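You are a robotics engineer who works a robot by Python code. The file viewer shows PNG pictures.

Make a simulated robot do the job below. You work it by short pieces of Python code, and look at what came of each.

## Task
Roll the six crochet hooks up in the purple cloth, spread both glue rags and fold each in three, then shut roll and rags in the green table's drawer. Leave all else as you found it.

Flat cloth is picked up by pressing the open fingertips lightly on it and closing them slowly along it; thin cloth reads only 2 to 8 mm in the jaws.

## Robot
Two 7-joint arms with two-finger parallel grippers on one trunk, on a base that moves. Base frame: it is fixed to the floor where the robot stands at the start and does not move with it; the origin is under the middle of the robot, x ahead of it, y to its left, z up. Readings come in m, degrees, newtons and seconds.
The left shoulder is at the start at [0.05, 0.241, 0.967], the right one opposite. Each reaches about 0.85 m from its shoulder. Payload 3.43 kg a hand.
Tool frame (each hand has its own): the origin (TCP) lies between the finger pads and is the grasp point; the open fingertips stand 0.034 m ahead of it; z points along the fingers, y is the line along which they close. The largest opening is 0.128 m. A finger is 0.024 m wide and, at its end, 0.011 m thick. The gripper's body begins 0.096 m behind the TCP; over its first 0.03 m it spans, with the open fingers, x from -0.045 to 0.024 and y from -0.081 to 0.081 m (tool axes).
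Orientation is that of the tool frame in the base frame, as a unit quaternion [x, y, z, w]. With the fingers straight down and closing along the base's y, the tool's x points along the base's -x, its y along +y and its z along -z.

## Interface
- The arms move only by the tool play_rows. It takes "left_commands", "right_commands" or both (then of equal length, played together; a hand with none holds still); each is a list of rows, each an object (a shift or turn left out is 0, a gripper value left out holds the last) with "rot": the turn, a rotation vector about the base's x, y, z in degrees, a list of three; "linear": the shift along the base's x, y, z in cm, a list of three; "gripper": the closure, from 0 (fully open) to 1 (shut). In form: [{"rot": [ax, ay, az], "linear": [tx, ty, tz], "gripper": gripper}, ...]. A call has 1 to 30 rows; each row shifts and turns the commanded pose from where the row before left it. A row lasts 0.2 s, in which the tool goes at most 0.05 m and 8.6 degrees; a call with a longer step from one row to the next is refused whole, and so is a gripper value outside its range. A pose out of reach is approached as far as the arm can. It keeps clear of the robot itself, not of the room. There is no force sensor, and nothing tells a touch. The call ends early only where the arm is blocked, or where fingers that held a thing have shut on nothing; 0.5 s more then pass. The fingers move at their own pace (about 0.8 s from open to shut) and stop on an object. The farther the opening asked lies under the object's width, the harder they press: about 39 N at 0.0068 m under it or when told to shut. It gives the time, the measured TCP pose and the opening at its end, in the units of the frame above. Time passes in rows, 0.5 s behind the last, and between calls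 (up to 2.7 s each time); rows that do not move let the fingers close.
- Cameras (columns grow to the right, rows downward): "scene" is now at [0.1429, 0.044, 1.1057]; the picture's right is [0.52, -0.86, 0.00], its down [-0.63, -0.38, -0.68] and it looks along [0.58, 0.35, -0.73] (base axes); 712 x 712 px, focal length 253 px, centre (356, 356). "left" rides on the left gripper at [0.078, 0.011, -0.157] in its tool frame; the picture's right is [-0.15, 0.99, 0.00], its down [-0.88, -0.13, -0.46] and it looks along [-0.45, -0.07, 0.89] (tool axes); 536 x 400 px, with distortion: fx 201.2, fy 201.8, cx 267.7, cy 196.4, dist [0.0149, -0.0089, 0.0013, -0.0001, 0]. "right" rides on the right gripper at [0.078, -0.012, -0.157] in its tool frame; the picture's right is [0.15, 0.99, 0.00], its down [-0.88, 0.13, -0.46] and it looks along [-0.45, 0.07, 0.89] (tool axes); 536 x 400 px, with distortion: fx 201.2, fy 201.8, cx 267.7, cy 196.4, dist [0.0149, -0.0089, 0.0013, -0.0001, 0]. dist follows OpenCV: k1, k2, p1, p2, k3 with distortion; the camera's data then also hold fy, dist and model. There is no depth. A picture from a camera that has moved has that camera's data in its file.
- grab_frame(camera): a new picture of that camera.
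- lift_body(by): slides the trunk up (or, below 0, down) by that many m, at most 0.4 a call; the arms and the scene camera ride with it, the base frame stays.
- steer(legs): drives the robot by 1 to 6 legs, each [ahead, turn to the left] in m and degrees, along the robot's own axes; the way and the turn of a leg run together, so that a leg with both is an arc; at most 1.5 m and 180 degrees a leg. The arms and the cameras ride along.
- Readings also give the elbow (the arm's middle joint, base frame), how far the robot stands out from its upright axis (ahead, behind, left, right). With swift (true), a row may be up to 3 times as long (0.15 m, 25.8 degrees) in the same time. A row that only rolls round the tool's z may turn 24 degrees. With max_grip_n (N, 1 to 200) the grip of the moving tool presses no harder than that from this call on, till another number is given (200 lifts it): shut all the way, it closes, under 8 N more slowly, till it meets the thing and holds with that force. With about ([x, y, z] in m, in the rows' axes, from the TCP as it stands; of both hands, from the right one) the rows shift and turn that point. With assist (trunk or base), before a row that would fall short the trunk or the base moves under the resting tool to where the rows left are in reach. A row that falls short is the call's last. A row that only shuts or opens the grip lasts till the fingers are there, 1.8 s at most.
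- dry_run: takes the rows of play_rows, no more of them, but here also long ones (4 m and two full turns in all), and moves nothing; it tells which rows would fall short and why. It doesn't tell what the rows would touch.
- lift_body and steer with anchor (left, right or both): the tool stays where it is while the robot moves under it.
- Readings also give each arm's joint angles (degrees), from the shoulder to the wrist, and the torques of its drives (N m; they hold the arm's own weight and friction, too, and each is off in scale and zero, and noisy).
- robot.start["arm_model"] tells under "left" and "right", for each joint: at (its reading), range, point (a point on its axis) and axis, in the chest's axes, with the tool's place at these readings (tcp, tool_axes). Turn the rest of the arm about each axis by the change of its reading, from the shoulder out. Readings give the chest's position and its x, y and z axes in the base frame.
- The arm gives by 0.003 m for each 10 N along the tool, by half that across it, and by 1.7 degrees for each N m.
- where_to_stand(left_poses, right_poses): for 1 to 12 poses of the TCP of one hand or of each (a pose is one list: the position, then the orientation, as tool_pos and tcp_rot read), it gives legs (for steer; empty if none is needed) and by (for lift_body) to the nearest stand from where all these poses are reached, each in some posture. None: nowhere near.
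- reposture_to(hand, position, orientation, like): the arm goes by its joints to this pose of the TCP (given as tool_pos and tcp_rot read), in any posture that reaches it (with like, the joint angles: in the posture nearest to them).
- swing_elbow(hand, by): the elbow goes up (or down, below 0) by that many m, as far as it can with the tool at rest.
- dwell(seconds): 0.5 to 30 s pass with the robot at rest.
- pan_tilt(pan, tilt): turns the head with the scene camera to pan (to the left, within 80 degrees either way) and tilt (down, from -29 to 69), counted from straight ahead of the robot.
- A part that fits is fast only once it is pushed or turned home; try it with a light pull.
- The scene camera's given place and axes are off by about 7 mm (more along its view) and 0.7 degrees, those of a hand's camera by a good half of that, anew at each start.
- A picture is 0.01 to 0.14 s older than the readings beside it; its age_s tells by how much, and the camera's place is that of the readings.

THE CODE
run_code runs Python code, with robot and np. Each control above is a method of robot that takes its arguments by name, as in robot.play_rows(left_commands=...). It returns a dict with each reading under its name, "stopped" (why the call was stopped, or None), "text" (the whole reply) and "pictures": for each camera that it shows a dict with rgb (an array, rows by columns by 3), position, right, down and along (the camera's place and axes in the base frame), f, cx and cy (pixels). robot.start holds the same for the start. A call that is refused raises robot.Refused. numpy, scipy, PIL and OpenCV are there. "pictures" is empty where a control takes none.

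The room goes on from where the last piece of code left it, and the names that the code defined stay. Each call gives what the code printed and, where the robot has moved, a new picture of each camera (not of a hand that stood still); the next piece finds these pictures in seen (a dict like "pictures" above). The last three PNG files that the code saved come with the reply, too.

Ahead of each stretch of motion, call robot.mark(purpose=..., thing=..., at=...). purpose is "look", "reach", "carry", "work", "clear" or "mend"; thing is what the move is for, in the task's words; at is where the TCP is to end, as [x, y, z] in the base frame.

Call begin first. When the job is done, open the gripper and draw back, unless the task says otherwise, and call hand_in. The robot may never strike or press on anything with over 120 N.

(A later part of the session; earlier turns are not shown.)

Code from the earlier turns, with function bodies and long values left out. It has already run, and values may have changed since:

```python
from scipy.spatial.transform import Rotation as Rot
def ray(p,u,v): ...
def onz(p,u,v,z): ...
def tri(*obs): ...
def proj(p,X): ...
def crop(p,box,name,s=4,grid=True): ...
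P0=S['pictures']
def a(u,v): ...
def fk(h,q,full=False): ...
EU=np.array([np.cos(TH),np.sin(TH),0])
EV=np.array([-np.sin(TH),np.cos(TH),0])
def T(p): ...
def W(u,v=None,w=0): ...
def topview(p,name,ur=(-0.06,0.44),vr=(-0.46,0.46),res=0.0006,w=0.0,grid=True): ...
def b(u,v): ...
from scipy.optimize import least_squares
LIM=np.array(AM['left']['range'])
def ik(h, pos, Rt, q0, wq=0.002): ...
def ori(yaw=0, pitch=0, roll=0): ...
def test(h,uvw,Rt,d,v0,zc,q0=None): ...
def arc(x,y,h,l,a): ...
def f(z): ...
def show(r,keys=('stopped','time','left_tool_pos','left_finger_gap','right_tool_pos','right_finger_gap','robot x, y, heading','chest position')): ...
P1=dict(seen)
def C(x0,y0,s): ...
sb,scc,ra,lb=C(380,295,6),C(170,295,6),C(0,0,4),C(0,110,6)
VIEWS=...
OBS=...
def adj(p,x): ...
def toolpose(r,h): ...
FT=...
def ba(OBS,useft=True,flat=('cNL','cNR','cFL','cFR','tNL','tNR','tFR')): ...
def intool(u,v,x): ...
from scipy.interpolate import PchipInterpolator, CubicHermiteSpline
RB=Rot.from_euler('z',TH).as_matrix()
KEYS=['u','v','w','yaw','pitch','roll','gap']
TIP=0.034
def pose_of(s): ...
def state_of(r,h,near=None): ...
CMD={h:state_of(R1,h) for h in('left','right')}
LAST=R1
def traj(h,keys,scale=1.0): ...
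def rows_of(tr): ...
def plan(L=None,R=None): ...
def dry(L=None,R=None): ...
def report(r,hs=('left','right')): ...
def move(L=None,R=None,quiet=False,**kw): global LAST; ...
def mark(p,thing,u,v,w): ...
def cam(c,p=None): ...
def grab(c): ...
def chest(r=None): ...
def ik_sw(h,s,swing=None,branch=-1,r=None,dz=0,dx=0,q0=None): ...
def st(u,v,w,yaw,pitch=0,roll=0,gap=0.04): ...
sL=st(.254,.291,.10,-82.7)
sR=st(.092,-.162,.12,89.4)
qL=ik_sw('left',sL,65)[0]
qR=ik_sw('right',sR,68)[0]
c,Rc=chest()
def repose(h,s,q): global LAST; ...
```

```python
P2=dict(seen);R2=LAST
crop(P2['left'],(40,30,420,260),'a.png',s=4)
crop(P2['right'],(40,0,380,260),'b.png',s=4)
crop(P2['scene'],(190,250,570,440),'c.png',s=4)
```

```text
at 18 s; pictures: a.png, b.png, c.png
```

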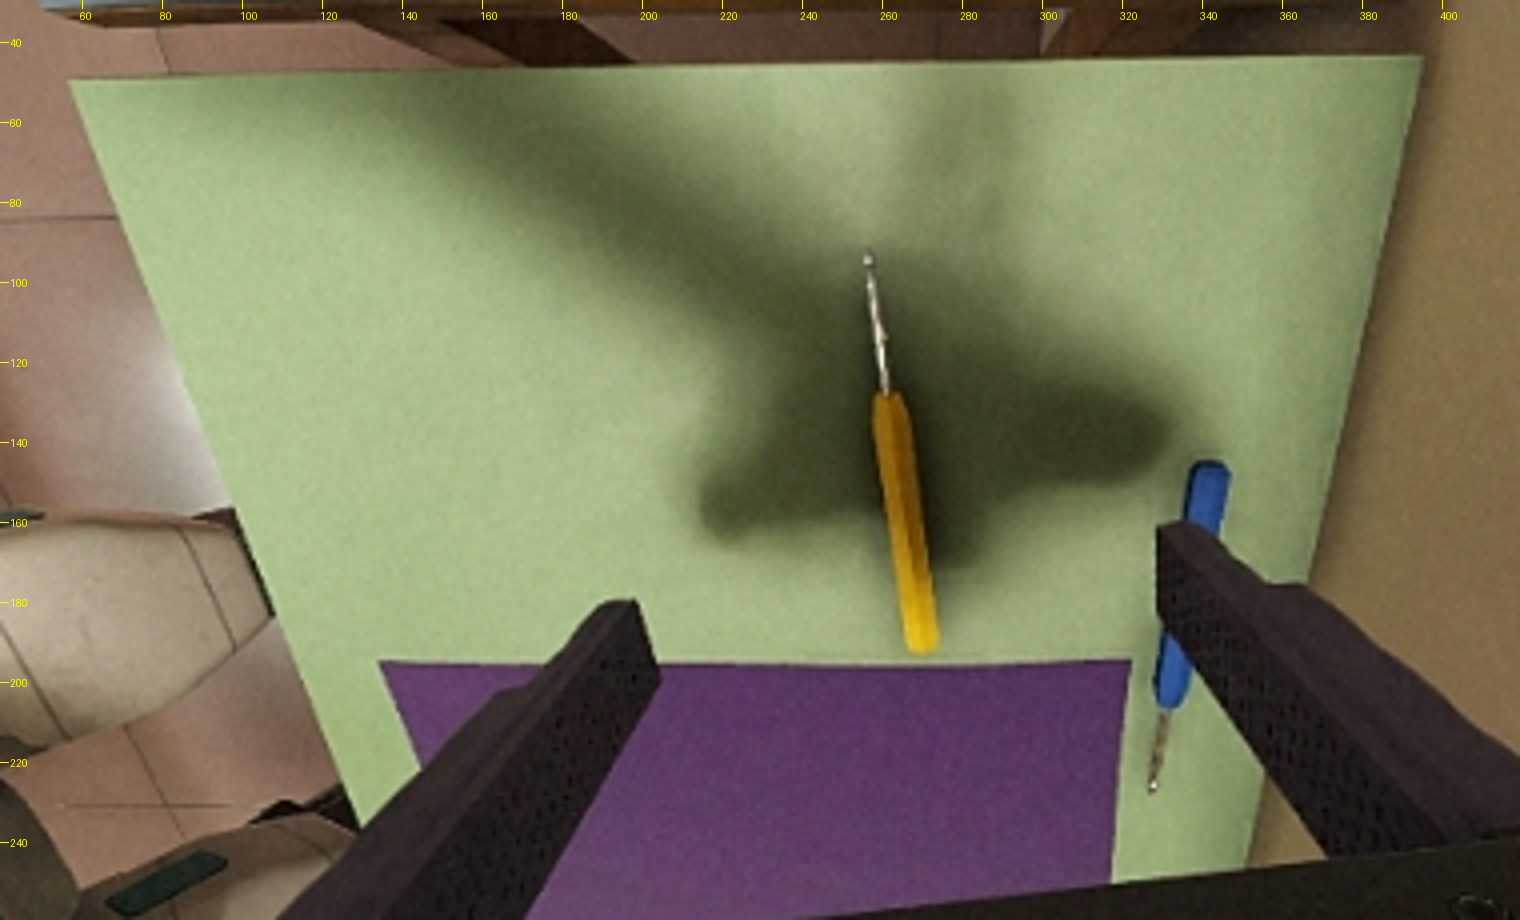

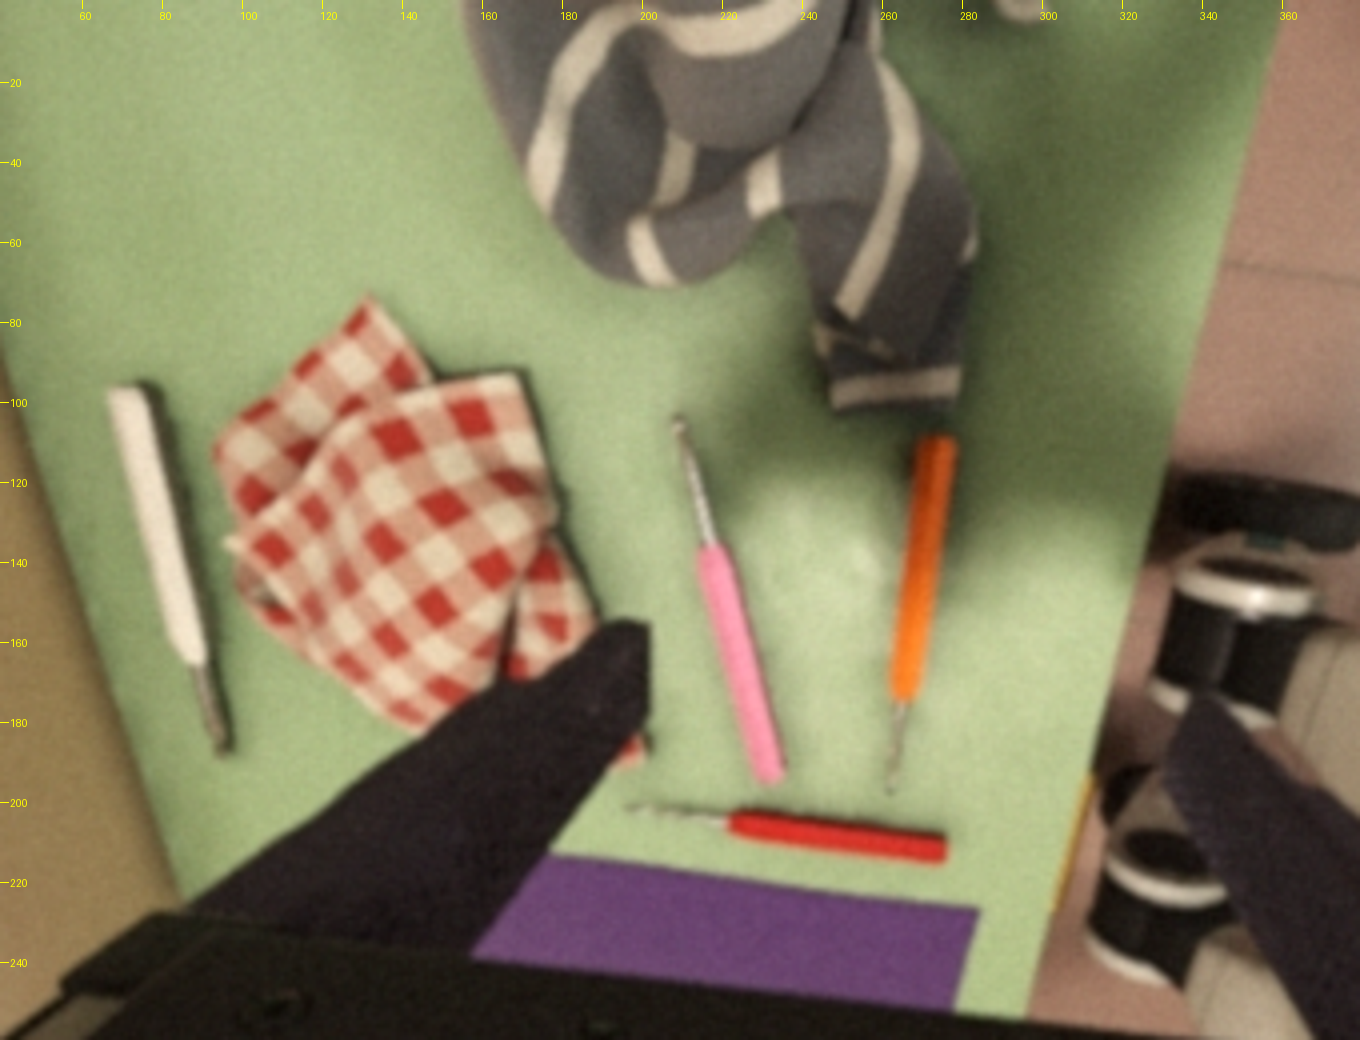

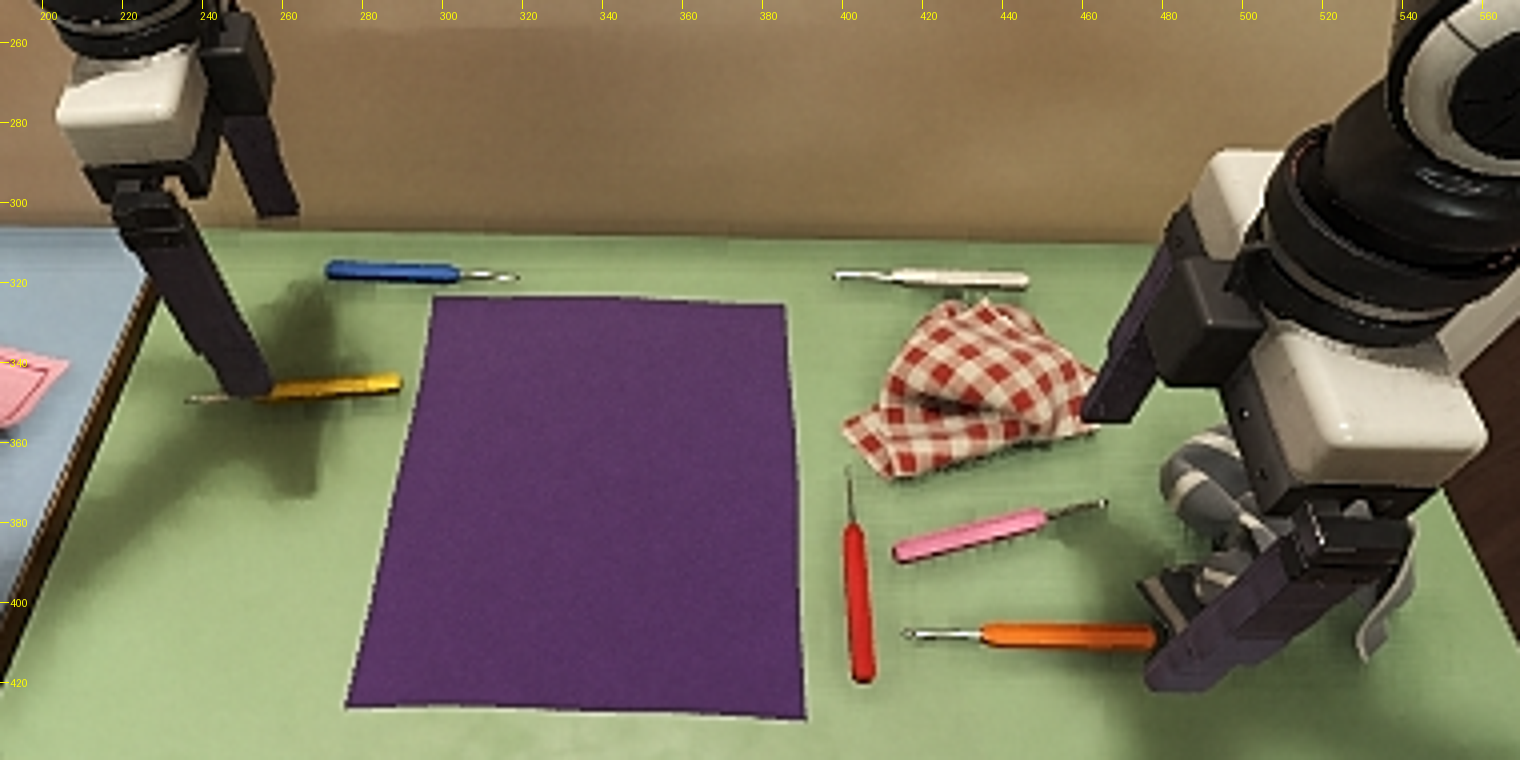

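```python
l2,r2,s2=C(40,30,4),C(40,0,4),C(190,250,4)
VIEWS['l2']=('left',P2['left']);VIEWS['r2']=('right',P2['right'])
for n,uv in dict(tNL=(69,80),cNL=(378,660),cFL=(1132,660),yel_b=(923,651),yel_n=(887,394),blu_b=(1210,463),blu_n=(1167,708)).items(): OBS[n]['l2']=l2(*uv)
OBS['tFL']=dict(l2=l2(1424,56),s1=scc(403,76),s0=a(345,120))
for n,uv in dict(cNR=(980,908),org_b=(937,437),org_n=(904,700),pnk_b=(772,783),pnk_n=(711,545),red_b=(947,850),red_n=(729,823),wht_b=(126,388),wht_n=(195,665)).items(): OBS[n]['r2']=r2(*uv)
CAL,PT,ZT=ba(OBS,False,flat=('cNL','cNR','cFL','cFR','tNL','tNR','tFR','tFL'))
for n,x in PT.items():print(n,T(x).round(4))
s_=cam('scene',P2['scene'])
def in_tool_plane(p,r,h,u,v,axis,val):
    t,Rt=toolpose(r,h);o,d=ray(p,u,v);o=Rt.T@(o-t);d=Rt.T@d;return (o+d*(val-o[axis])/d[axis]).round(4)
print('L far finger',[in_tool_plane(s_,R2,'left',*s2(*uv),1,0.064) for uv in((259,218),(299,214))])
print('R far finger',[in_tool_plane(s_,R2,'right',*s2(*uv),1,-0.064) for uv in((1083,421),(1131,423))])
print('L near finger',[in_tool_plane(s_,R2,'left',*s2(*uv),1,-0.073) for uv in((224,397),(270,394))])
print('R near finger',[in_tool_plane(s_,R2,'right',*s2(*uv),1,0.073) for uv in((1148,690),(1204,691))])
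for h in FT:
    print(h,[in_tool_plane(cam(h,P2[h]),R2,h,*uv,1,x[1]) for x,uv in FT[h]])
```

```text
rms 0.7029602125506266 ZT 0.7521683409660945
scene [-2.5  1.2  2.6] [0.22 0.57 0.08]
left [ 1.  -0.2 -2. ] [0.14 0.64 0.22]
right [0.7 1.4 2.1] [-0.66 -0.39  0.27]
cNL [0.0444 0.2298 0.0026]
cNR [ 0.0432 -0.0201  0.0037]
cFL [0.3446 0.2256 0.0039]
cFR [ 0.3424 -0.0243  0.0032]
tNL [0.012  0.4213 0.0011]
tNR [ 0.009  -0.4269  0.0025]
tFR [ 0.4093 -0.4315  0.0018]
yel_b [0.2612 0.234  0.0105]
yel_n [0.2502 0.3297 0.0112]
blu_b [0.3621 0.3043 0.0101]
blu_n [0.3587 0.2076 0.0118]
red_b [ 0.0641 -0.0522  0.0097]
red_n [ 0.1599 -0.0547  0.0117]
pnk_b [ 0.1415 -0.0767  0.0107]
pnk_n [ 0.1673 -0.1713  0.0139]
org_b [ 0.0908 -0.217   0.0126]
org_n [ 0.0915 -0.1201  0.0103]
wht_b [ 0.3595 -0.1972  0.0136]
wht_n [ 0.364  -0.1003  0.0128]
hL [ 0.0132  0.0479 -0.0939]
tFL [0.4098 0.4195 0.0023]
L far finger [array([0.0124, 0.064 , 0.0298]), array([-0.012 ,  0.064 ,  0.0289])]
R far finger [array([-0.0111, -0.064 ,  0.0273]), array([ 0.0132, -0.064 ,  0.0279])]
L near finger [array([ 0.0154, -0.073 ,  0.0317]), array([-0.0086, -0.073 ,  0.0324])]
R near finger [array([-0.0088,  0.073 ,  0.0355]), array([0.015 , 0.073 , 0.0347])]
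left [array([ 0.0133, -0.064 ,  0.0276]), array([-0.0087, -0.064 ,  0.027 ]), array([0.0136, 0.064 , 0.027 ]), array([-0.0102,  0.064 ,  0.0278])]
right [array([ 0.0144, -0.064 ,  0.0264]), array([-0.0069, -0.064 ,  0.0255]), array([0.013 , 0.064 , 0.0273]), array([-0.0077,  0.064 ,  0.0261])]
at 18 s; pictures: none, as the robot has not moved
```

```python
O=np.array([0.4775,0.270,0.752])
for h in CMD: CMD[h][2]-=0.002
def along(b,n,d):
    b,n=T(PT[b]),T(PT[n]);e=(n-b)[:2];e/=np.linalg.norm(e);p=b[:2]+e*d
    return p,np.degrees(np.arctan2(e[1],e[0]))
for k in('yel','org','pnk','red','blu','wht'): print(k,along(k+'_b',k+'_n',0.052))
mark('reach','yellow and orange crochet hooks',.2552,.2857,.002)
r=move(L=[(5,dict(u=.2552,v=.2857,w=.025,yaw=-83.4,gap=.036)),(3,dict(w=.002))],R=[(5,dict(u=.0912,v=-.165,w=.025,yaw=89.6,gap=.036)),(3,dict(w=.002))])
```

```text
yel (array([0.25524155, 0.285646  ]), np.float64(96.55653493910393))
org (array([ 0.09114823, -0.16502254]), np.float64(89.5657853825011))
pnk (array([ 0.15518218, -0.12683311]), np.float64(-74.78193336105136))
red (array([ 0.11604344, -0.05359215]), np.float64(-1.5052046620175192))
blu (array([0.36027685, 0.25228825]), np.float64(-92.0192755447965))
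wht (array([ 0.36189845, -0.14528342]), np.float64(87.34901111783569))
left tip [0.2555 0.2858 0.0012] ypr [-83.6   0.1   0.1] gap 0.0356 | err mm [ 0.3  0.1 -0.8] q [ 58  29 -61  71  60 -91 -51] tq [20.5, 0.57, 7.54, 3.54, -0.14, -0.09, -0.07]
right tip [ 0.0913 -0.1651  0.0016] ypr [89.3 -0.1 -0.2] gap 0.0356 | err mm [ 0.1 -0.1 -0.4] q [ 46  51 -66 116  62 -91 -30] tq [11.78, 3.98, 4.43, 2.96, -0.11, 0.09, 0.12]
t 20.5 chest z 1.1676 stopped None
at 20 s; pictures: scene, right, left
```

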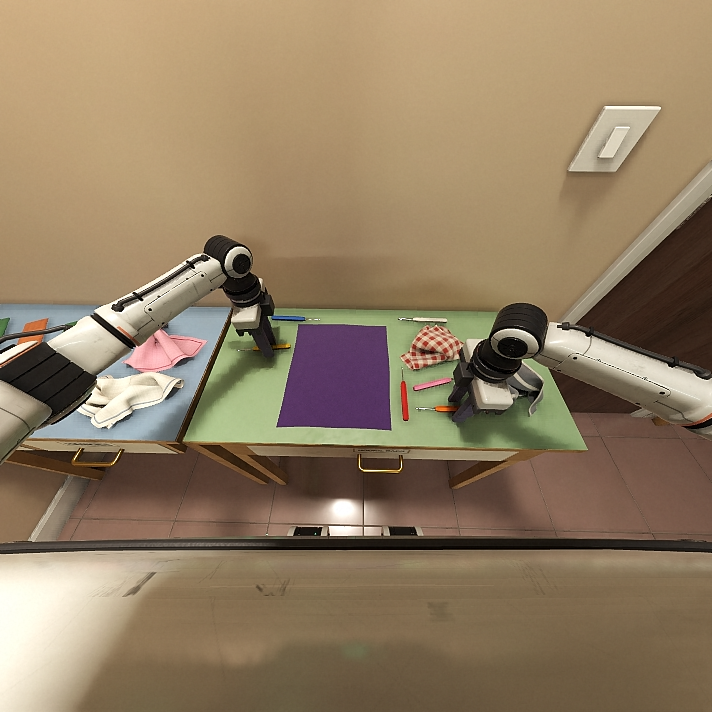

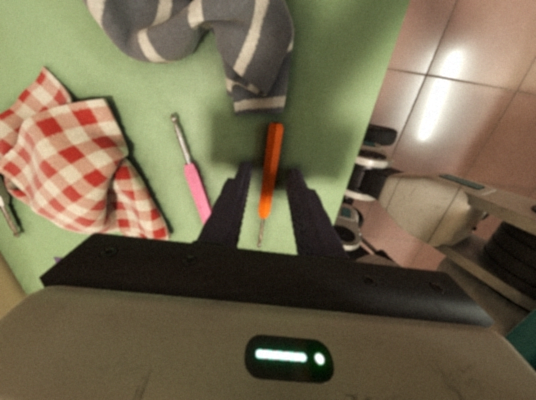

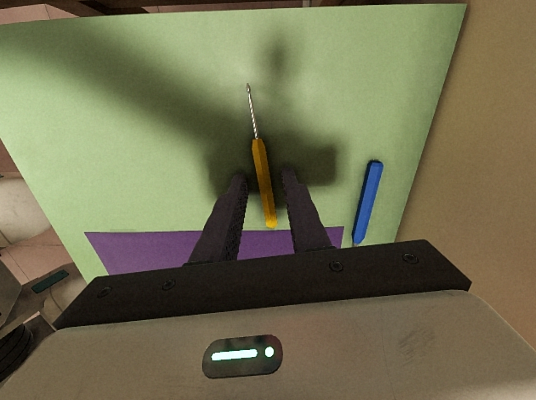

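```python
P3=dict(seen);R3=LAST
def force(h,r,r0):
    # rough contact force on the tool from the change in joint torques (table axes)
    q=np.array(r[h+'_joint angles']);t,Rt,pts,axs=fk(h,q,True);tip=t+Rt[:,2]*TIP
    J=np.cross(axs,tip-pts);dt=np.array(r[h+'_joint torques'])-np.array(r0[h+'_joint torques'])
    F=-np.linalg.lstsq(J,dt,rcond=None)[0];return (RB.T@chest(r)[1]@F).round(1)
r=move(L=[(2,dict(w=-.003))],R=[(2,dict(w=-.003))])
print(force('left',r,R3),force('right',r,R3))
```

```text
left tip [ 0.2556  0.2858 -0.0018] ypr [-83.6   0.3   0. ] gap 0.0356 | err mm [0.4 0.1 1.2] q [ 58  29 -61  70  60 -90 -51] tq [18.55, -0.09, 6.64, 2.29, -0.1, 0.13, -0.12]
right tip [ 0.0913 -0.1653 -0.0021] ypr [89.3 -0.1 -0.2] gap 0.0356 | err mm [ 0.1 -0.3  0.9] q [ 46  51 -66 115  61 -91 -30] tq [10.75, 4.47, 4.07, 2.89, -0.1, 0.21, 0.09]
t 21.2 chest z 1.1677 stopped None
[-1.7  0.7  5.5] [0.6 0.5 1.5]
at 21 s; pictures: scene, right, left
```

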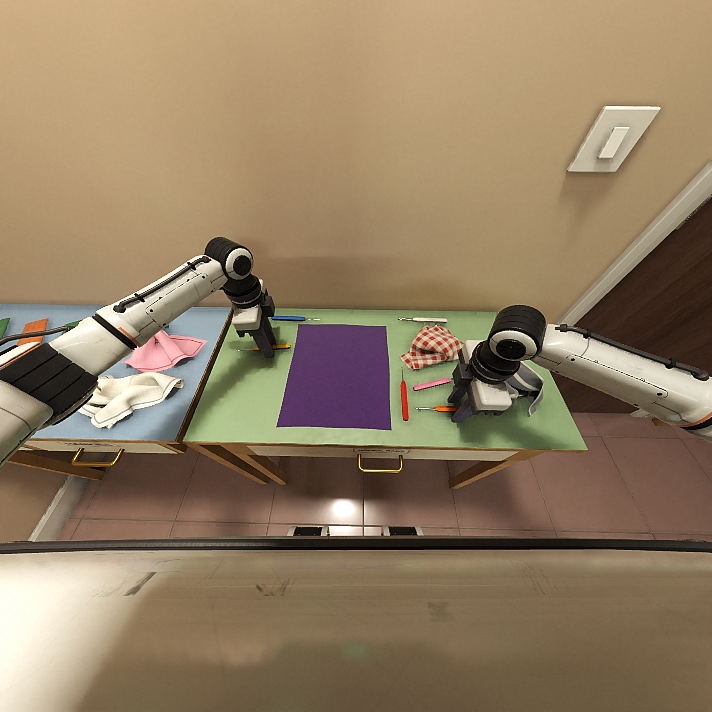

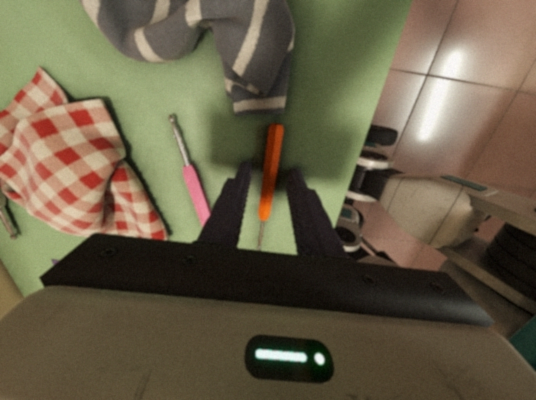

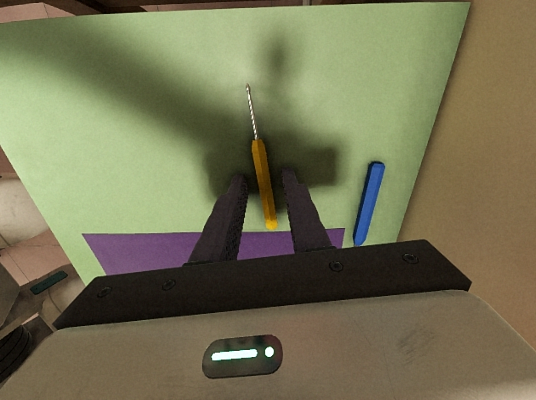

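```python
O=np.array([0.4775,0.270,0.750])
for h in CMD: CMD[h][2]+=0.002
mark('reach','yellow and orange crochet hooks',.2552,.2857,.002)
r=move(L=[(1,dict(w=.002,gap=.02)),(1,dict(gap=0)),(3,{})],R=[(1,dict(w=.002,gap=.02)),(1,dict(gap=0)),(3,{})],max_grip_n=10)
```

```text
left tip [0.2555 0.2858 0.0024] ypr [-83.6   0.1   0.1] gap 0.0138 | err mm [0.3 0.1 0.4] q [ 58  29 -61  70  60 -91 -51] tq [18.99, 0.48, 6.47, 2.84, -0.09, -0.03, -0.08]
right tip [ 0.0911 -0.1651  0.0023] ypr [89.3 -0.1 -0.2] gap 0.0138 | err mm [-0.1 -0.1  0.3] q [ 46  51 -66 116  61 -91 -30] tq [11.91, 3.98, 4.4, 2.99, -0.08, 0.1, 0.1]
t 23.6 chest z 1.1676 stopped None
at 24 s; pictures: scene, right, left
```

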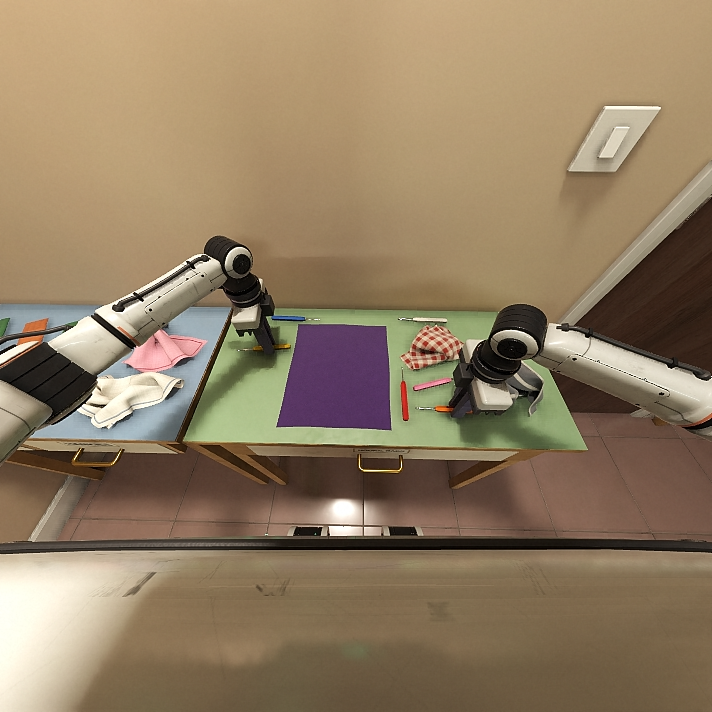

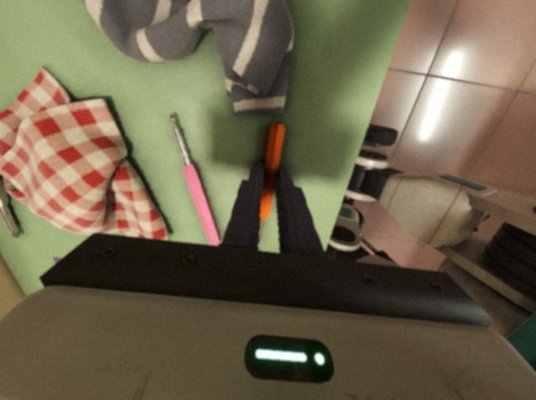

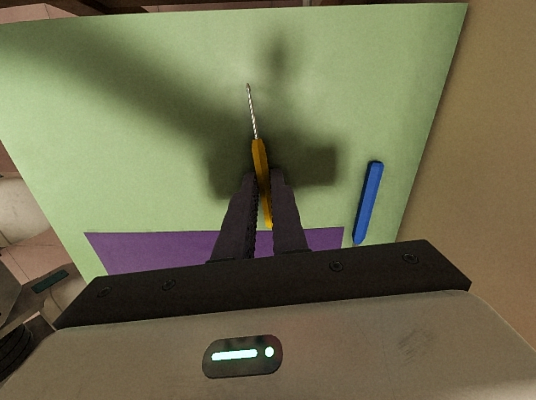

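```python
CV=0.1035;U0=0.150
mark('carry','yellow crochet hook',U0+.015,CV-.0065,.0055)
KL=[(2,dict(u=.248,v=.275,w=.035)),(5,dict(u=U0+.017,v=CV-.002,w=.035,yaw=-90)),(3,dict(u=U0+.015,v=CV-.0065,w=.0055))]
KR=[(3,dict(u=.093,v=-.155,w=.04)),(7,dict(u=.11,v=-.07,w=.05,yaw=90))]
_=dry(KL,KR)
r=move(KL,KR)
```

```text
STEP left lin 5.36 rot 1.95 [4]
10 rows: every row is in reach
STEP left lin 5.36 rot 1.95 [4]
Traceback (most recent call last):
  File "code23", line 7, in <module>
    r=move(KL,KR)
  File "code14", line 61, in move
    r=robot.play_rows(**{h+'_commands':rows[h][i0:i1] for h in rows},**kw);LAST=r
Refused: row 5 steps farther than a row can; nothing moved
at 24 s; pictures: scene
```

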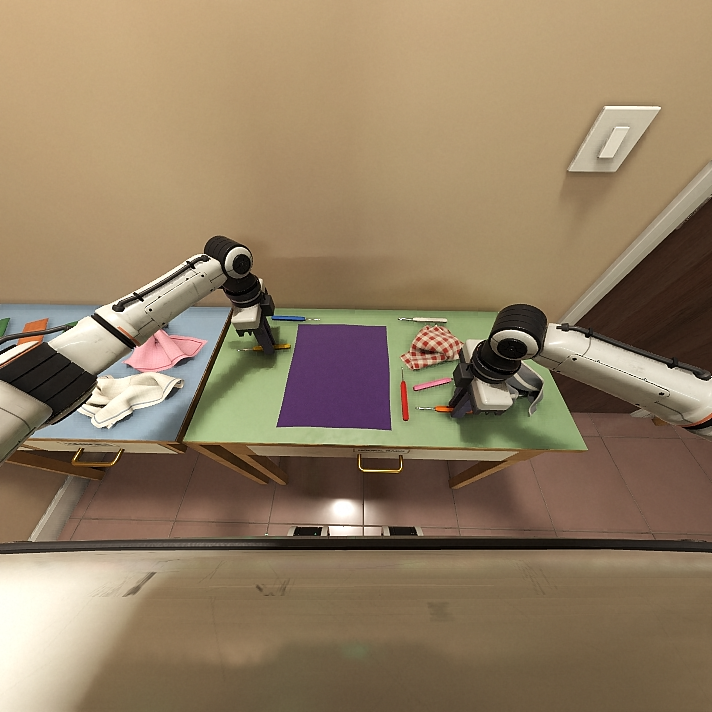

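```python
def traj(h,keys,scale=1.0):
    s=CMD[h].copy();ts=[0];ss=[s.copy()]
    for n,d in keys:
        for k,x in d.items():
            if k.startswith('d'): s[KEYS.index(k[1:])]+=x
            else: s[KEYS.index(k)]=x
        ts.append(ts[-1]+n);ss.append(s.copy())
    ts=np.array(ts,float);ss=np.array(ss)
    dv=PchipInterpolator(ts,ss).derivative()(ts) if len(ts)>2 else np.zeros_like(ss)
    dv[0]=0.6*(ss[1]-ss[0])/(ts[1]-ts[0]);dv[-1]=0.5*(ss[-1]-ss[-2])/(ts[-1]-ts[-2])
    n=int(np.ceil(ts[-1]*scale-1e-6))
    return CubicHermiteSpline(ts,ss,dv)(np.minimum(np.arange(0,n+1)/scale,ts[-1]))
def plan(L=None,R=None):
    for scale in np.arange(1,3,0.05):
        tr={}
        if L is not None: tr['left']=L if isinstance(L,np.ndarray) else traj('left',L,scale)
        if R is not None: tr['right']=R if isinstance(R,np.ndarray) else traj('right',R,scale)
        n=max(len(t) for t in tr.values())
        for h in tr: tr[h]=np.vstack([tr[h]]+[tr[h][-1:]]*(n-len(tr[h])))
        rows={h:rows_of(tr[h]) for h in tr}
        if all(np.linalg.norm(x['linear'])<4.98 and np.linalg.norm(x['rot'])<8.58 for h in rows for x in rows[h]): return tr,rows,n-1
    raise ValueError('steps too long')
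def go(L=None,R=None,**kw):
    tr,rows,n=plan(L,R);stp=int(np.ceil(n/30))
    if stp>1: rows={h:rows_of(np.vstack([tr[h][:-1:stp],tr[h][-1:]])) for h in tr}
    d=robot.dry_run(**{h+'_commands':rows[h] for h in rows})
    if 'every row is in reach' not in d['text']: raise RuntimeError('dry run (%d rows): '%n+d['text'])
    return move(L,R,**kw)
r=go(KL,KR)
```

```text
left tip [0.1656 0.0971 0.0053] ypr [-90.1  -0.3  -0. ] gap 0.0138 | err mm [ 0.6  0.1 -0.2] q [ 55  13 -69  85  56 -97 -28] tq [19.61, -2.38, 7.84, 4.12, -0.12, -0.04, -0.05]
right tip [ 0.11   -0.0698  0.0503] ypr [89.8 -0.1 -0.3] gap 0.0138 | err mm [-0.   0.2  0.3] q [  54   33  -66  111   63 -102  -20] tq [14.31, 1.79, 4.72, 3.12, -0.03, 0.07, 0.14]
t 26.3 chest z 1.1668 stopped None
at 26 s; pictures: scene, right, left
```

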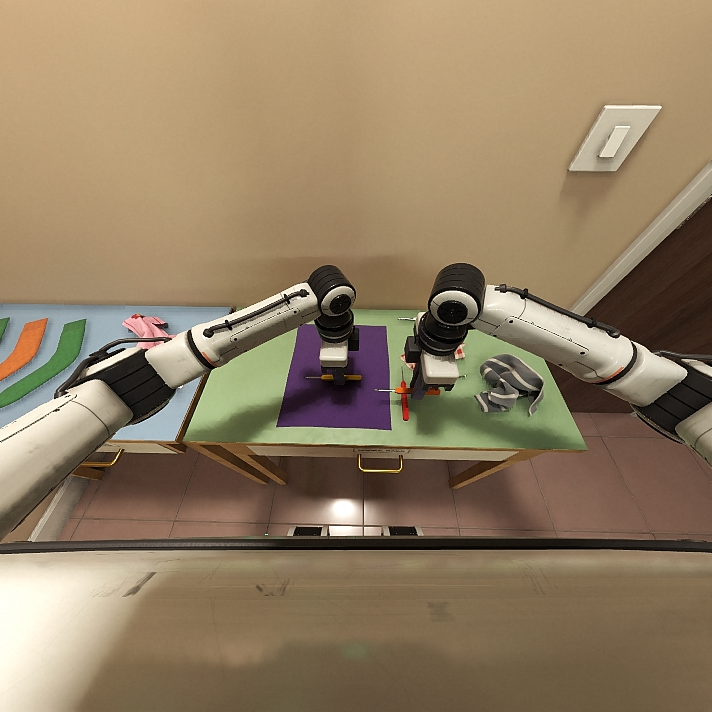

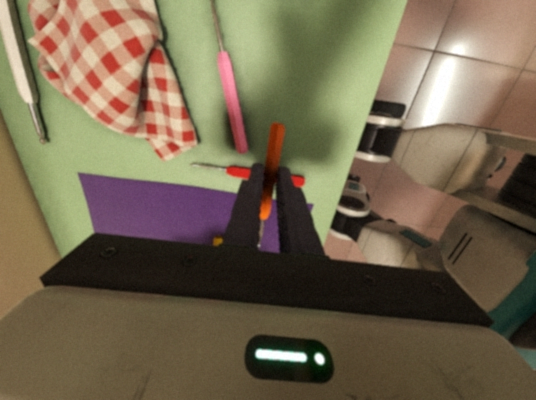

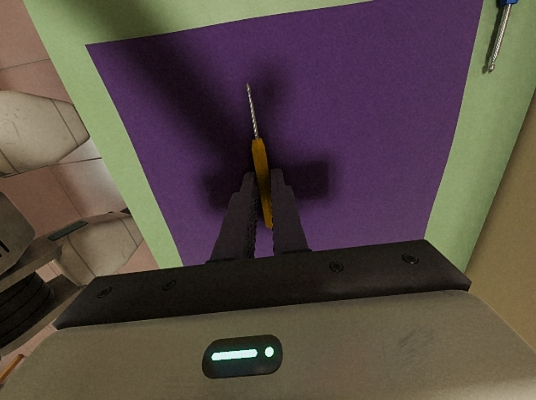

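```python
s0c=cam('scene',P0['scene'])
for n,uv in dict(base1=(300,120),base2=(885,172),base3=(1225,204),legFL=(618,348),legFR=(1150,407),legBR=(1126,216),legBL=(680,174)).items():
    print(n,T(onz(s0c,*b(*uv),0)).round(3))
crop(P0['scene'],(560,90,712,230),'a.png',s=5)
crop(P1['scene'],(540,90,712,380),'b.png',s=3)
```

```text
base1 [ 0.403  1.131 -0.75 ]
base2 [ 0.404  0.023 -0.75 ]
base3 [ 0.401 -0.57  -0.75 ]
legFL [ 0.04   0.383 -0.75 ]
legFR [ 0.037 -0.396 -0.75 ]
legBR [ 0.357 -0.397 -0.75 ]
legBL [ 0.36   0.385 -0.75 ]
at 26 s; pictures: a.png, b.png
```

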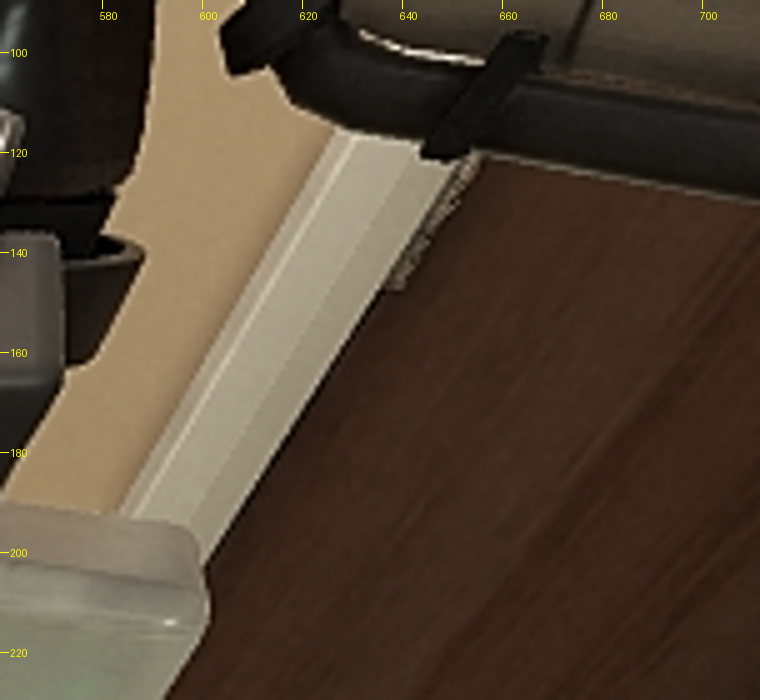

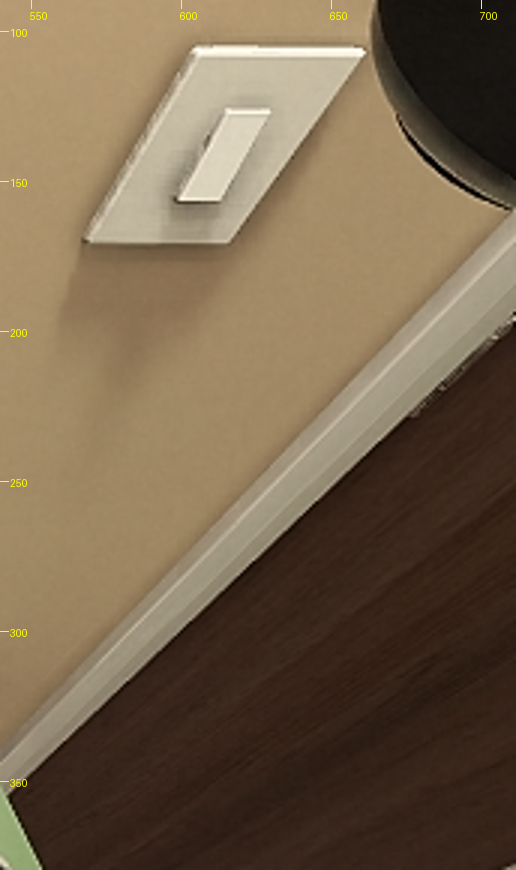

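```python
s1c=cam('scene',P1['scene'])
def az(p,u,v):
    o,d=ray(p,u,v);o=T(o)[:2];d=np.array([d@EU,d@EV]);return o,d/np.linalg.norm(d)
for (u0,v0) in (C(560,90,5)(335,128),C(560,90,5)(117,512)):
  for (u1,v1) in (C(540,90,3)(514,208),C(540,90,3)(2,758)):
    o0,d0=az(s0c,u0,v0);o1,d1=az(s1c,u1,v1);t=np.linalg.solve(np.c_[d0,-d1],o1-o0);print(o0+d0*t[0])
```

```text
[ 0.41068663 -0.56407317]
[ 0.38633495 -0.54898478]
[ 0.41176941 -0.56528719]
[ 0.38733887 -0.55013354]
at 26 s; pictures: none, as the robot has not moved
```

```python
r=move(L=[(1,dict(gap=.032))],quiet=True)
mark('carry','orange crochet hook',U0-.015,CV-.0065,.0055)
KL=[(2,dict(u=.168,v=.102,w=.035)),(7,dict(u=.352,v=.2523,w=.04,yaw=-92,pitch=8))]
KR=[(2,dict(v=-.065)),(5,dict(u=U0-.016,v=CV-.012,w=.035)),(3,dict(u=U0-.015,v=CV-.0065,w=.0055))]
r=go(KL,KR)
```

```text
left tip [0.3522 0.2524 0.0397] ypr [-91.9   7.8   0.1] gap 0.0317 | err mm [ 0.2  0.1 -0.3] q [ 68  16 -62  48  57 -84 -66] tq [23.83, -0.57, 5.77, 3.57, -0.31, 0.2, -0.03]
right tip [0.135  0.0971 0.0056] ypr [89.8 -0.1  0.1] gap 0.0138 | err mm [0.  0.1 0.1] q [ 57   4 -74  81  55 -97 -18] tq [15.51, -3.56, 4.32, 3.79, -0.14, 0.13, 0.14]
t 29.4 chest z 1.1668 stopped None
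at 29 s; pictures: scene, right, left
```

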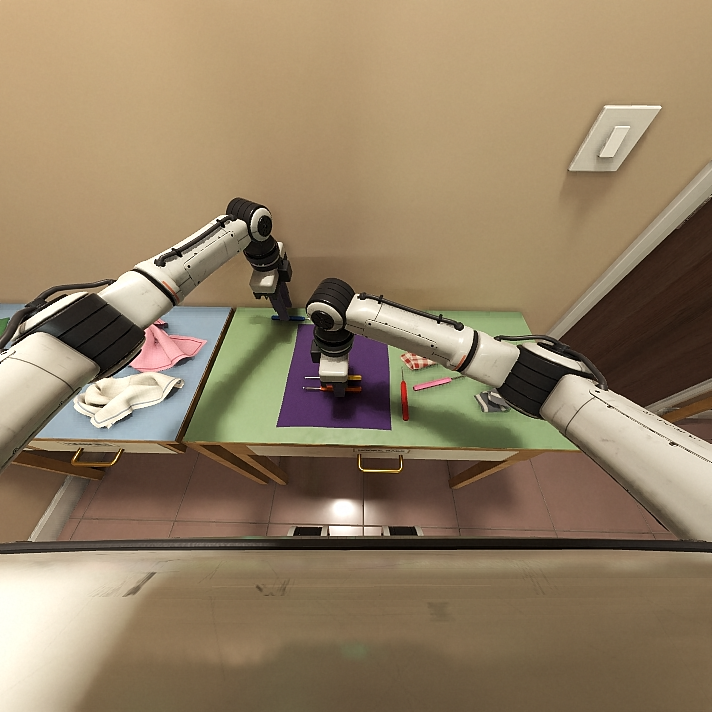

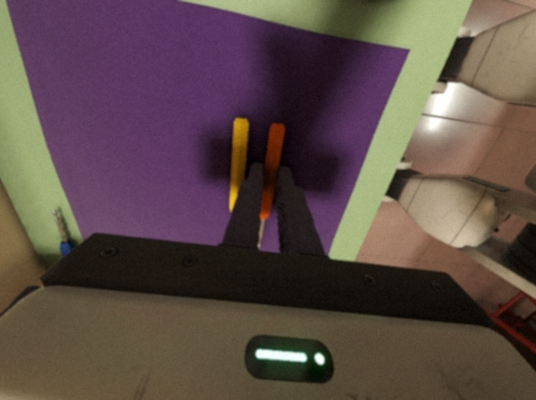

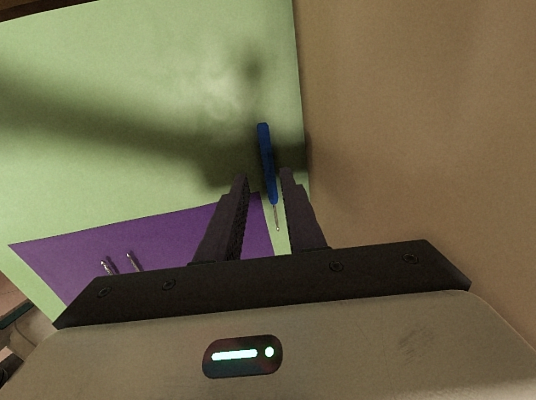

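```python
lc=cam('left')
print('blue',T(onz(lc,263,123.5,0.758)).round(4),T(onz(lc,274.5,205,0.758)).round(4))
r=move(R=[(1,dict(gap=.020))],quiet=True)
mark('reach','pink and blue crochet hooks',.1552,-.1268,.002)
KL=[(6,dict(u=.3545,w=.03)),(6,dict(u=.3575,w=.0035))]
KR=[(2,dict(w=.032,v=.094)),(7,dict(u=.155,v=-.122,w=.035,yaw=105.2,gap=.034)),(3,dict(u=.1552,v=-.1268,w=.002))]
r=go(KL,KR)
```

```text
blue [0.3643 0.3029 0.008 ] [0.3603 0.2033 0.008 ]
left tip [0.3574 0.252  0.0042] ypr [-91.8   7.9   0.1] gap 0.0317 | err mm [-0.1 -0.3  0.7] q [ 66  12 -63  40  56 -79 -69] tq [22.13, -0.69, 5.09, 3.25, -0.1, 0.27, -0.04]
right tip [ 0.1549 -0.1271  0.0023] ypr [105.2  -0.1   0.2] gap 0.0338 | err mm [-0.3 -0.3  0.3] q [ 54  40 -69 100  63 -91 -49] tq [14.61, 2.37, 4.57, 2.99, -0.12, 0.08, 0.14]
t 32.8 chest z 1.1675 stopped None
at 33 s; pictures: scene, right, left
```

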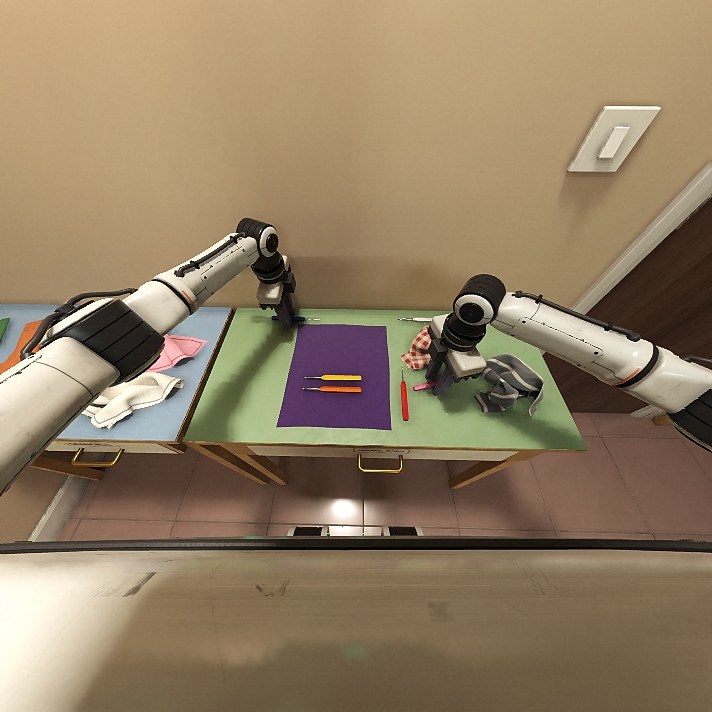

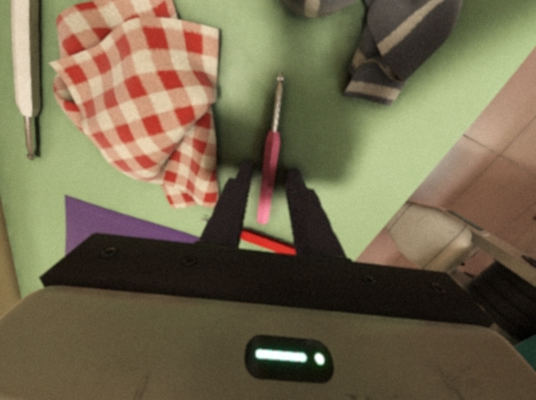

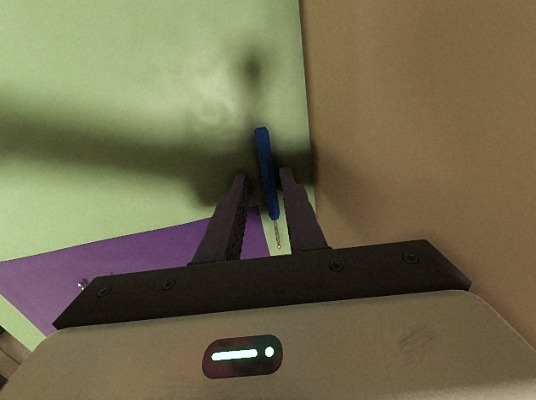

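```python
r=move(L=[(1,dict(gap=0)),(3,dict(w=.002))],R=[(1,dict(gap=0)),(3,{})])
mark('carry','pink crochet hook',U0,CV+.0065,.0155)
KL=[(3,dict(u=.348,w=.035)),(8,dict(u=.24,v=.27,w=.06,yaw=-90,pitch=0))]
KR=[(2,dict(v=-.12,w=.04)),(7,dict(u=.1503,v=CV+.002,w=.04,yaw=90.2)),(3,dict(v=CV+.0065,w=.0155))]
r=go(KL,KR)
```

```text
left tip [0.3573 0.2517 0.0033] ypr [-91.9   8.1   0. ] gap 0.0135 | err mm [-0.2 -0.6  1.3] q [ 66  13 -63  41  56 -78 -69] tq [21.05, -1.18, 4.69, 2.43, -0.26, 0.51, -0.1]
right tip [ 0.1545 -0.1272  0.0025] ypr [105.2   0.1   0.2] gap 0.0135 | err mm [-0.7 -0.4  0.5] q [ 54  40 -69 101  63 -91 -49] tq [14.61, 2.14, 4.76, 2.93, -0.11, 0.11, 0.11]
t 35.6 chest z 1.1675 stopped None
left tip [0.2396 0.2695 0.0596] ypr [-90.2  -0.1   0.1] gap 0.0135 | err mm [-0.4 -0.5 -0.4] q [ 62  31 -61  80  64 -98 -51] tq [20.98, -0.04, 8.13, 2.57, -0.12, -0.13, -0.11]
right tip [0.1497 0.1097 0.0157] ypr [90.3 -0.1  0.1] gap 0.0135 | err mm [-0.6 -0.3  0.2] q [ 60   1 -74  76  57 -96 -20] tq [15.88, -2.89, 4.28, 3.55, -0.14, 0.13, 0.1]
t 38.4 chest z 1.1663 stopped None
at 38 s; pictures: scene, right, left
```

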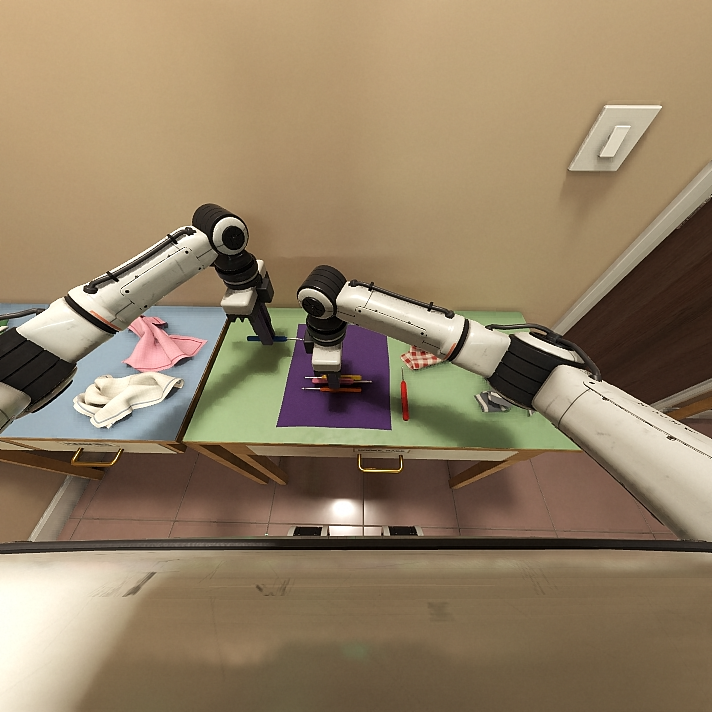

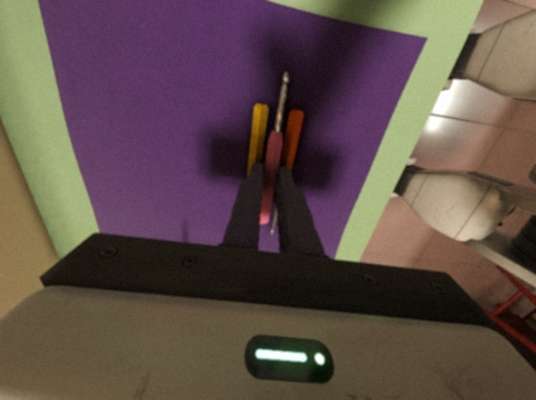

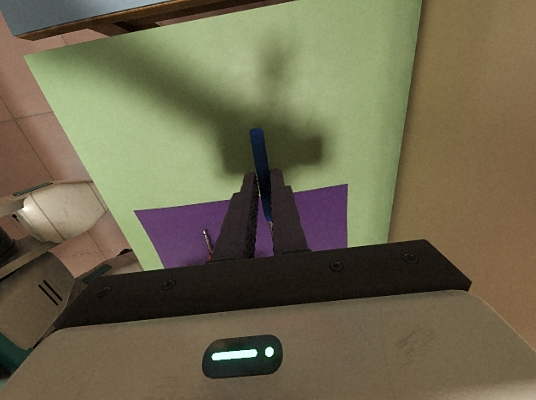

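```python
r=move(R=[(1,dict(gap=.022))],quiet=True)
mark('carry','blue crochet hook',.158,CV+.0065,.017)
KL=[(4,dict(v=.265)),(6,dict(u=.16,v=CV+.012,w=.045)),(3,dict(u=.158,v=CV+.0065,w=.024))]
KR=[(2,dict(w=.04,v=.10,yaw=96)),(6,dict(u=.12,v=-.045,w=.045,yaw=143,gap=.031)),(5,dict(u=.116,v=-.0536,w=.024,yaw=178.5))]
r=go(KL,KR)
crop(seen['left'],(160,60,380,260),'a.png',s=5)
```

```text
left tip [0.1584 0.1095 0.0232] ypr [-90.3  -0.1   0.1] gap 0.0135 | err mm [ 0.4 -0.5 -0.8] q [ 57  16 -69  90  58 -99 -27] tq [18.62, -1.97, 7.94, 3.73, -0.12, -0.04, -0.06]
right tip [ 0.1159 -0.0542  0.0244] ypr [178.3  -0.   -0. ] gap 0.0296 | err mm [-0.1 -0.6  0.4] q [  63   33  -81  107   67  -91 -105] tq [14.72, 0.41, 4.75, 2.63, -0.1, 0.17, 0.04]
t 42.7 chest z 1.1665 stopped None
at 43 s; pictures: scene, right, left, a.png
```

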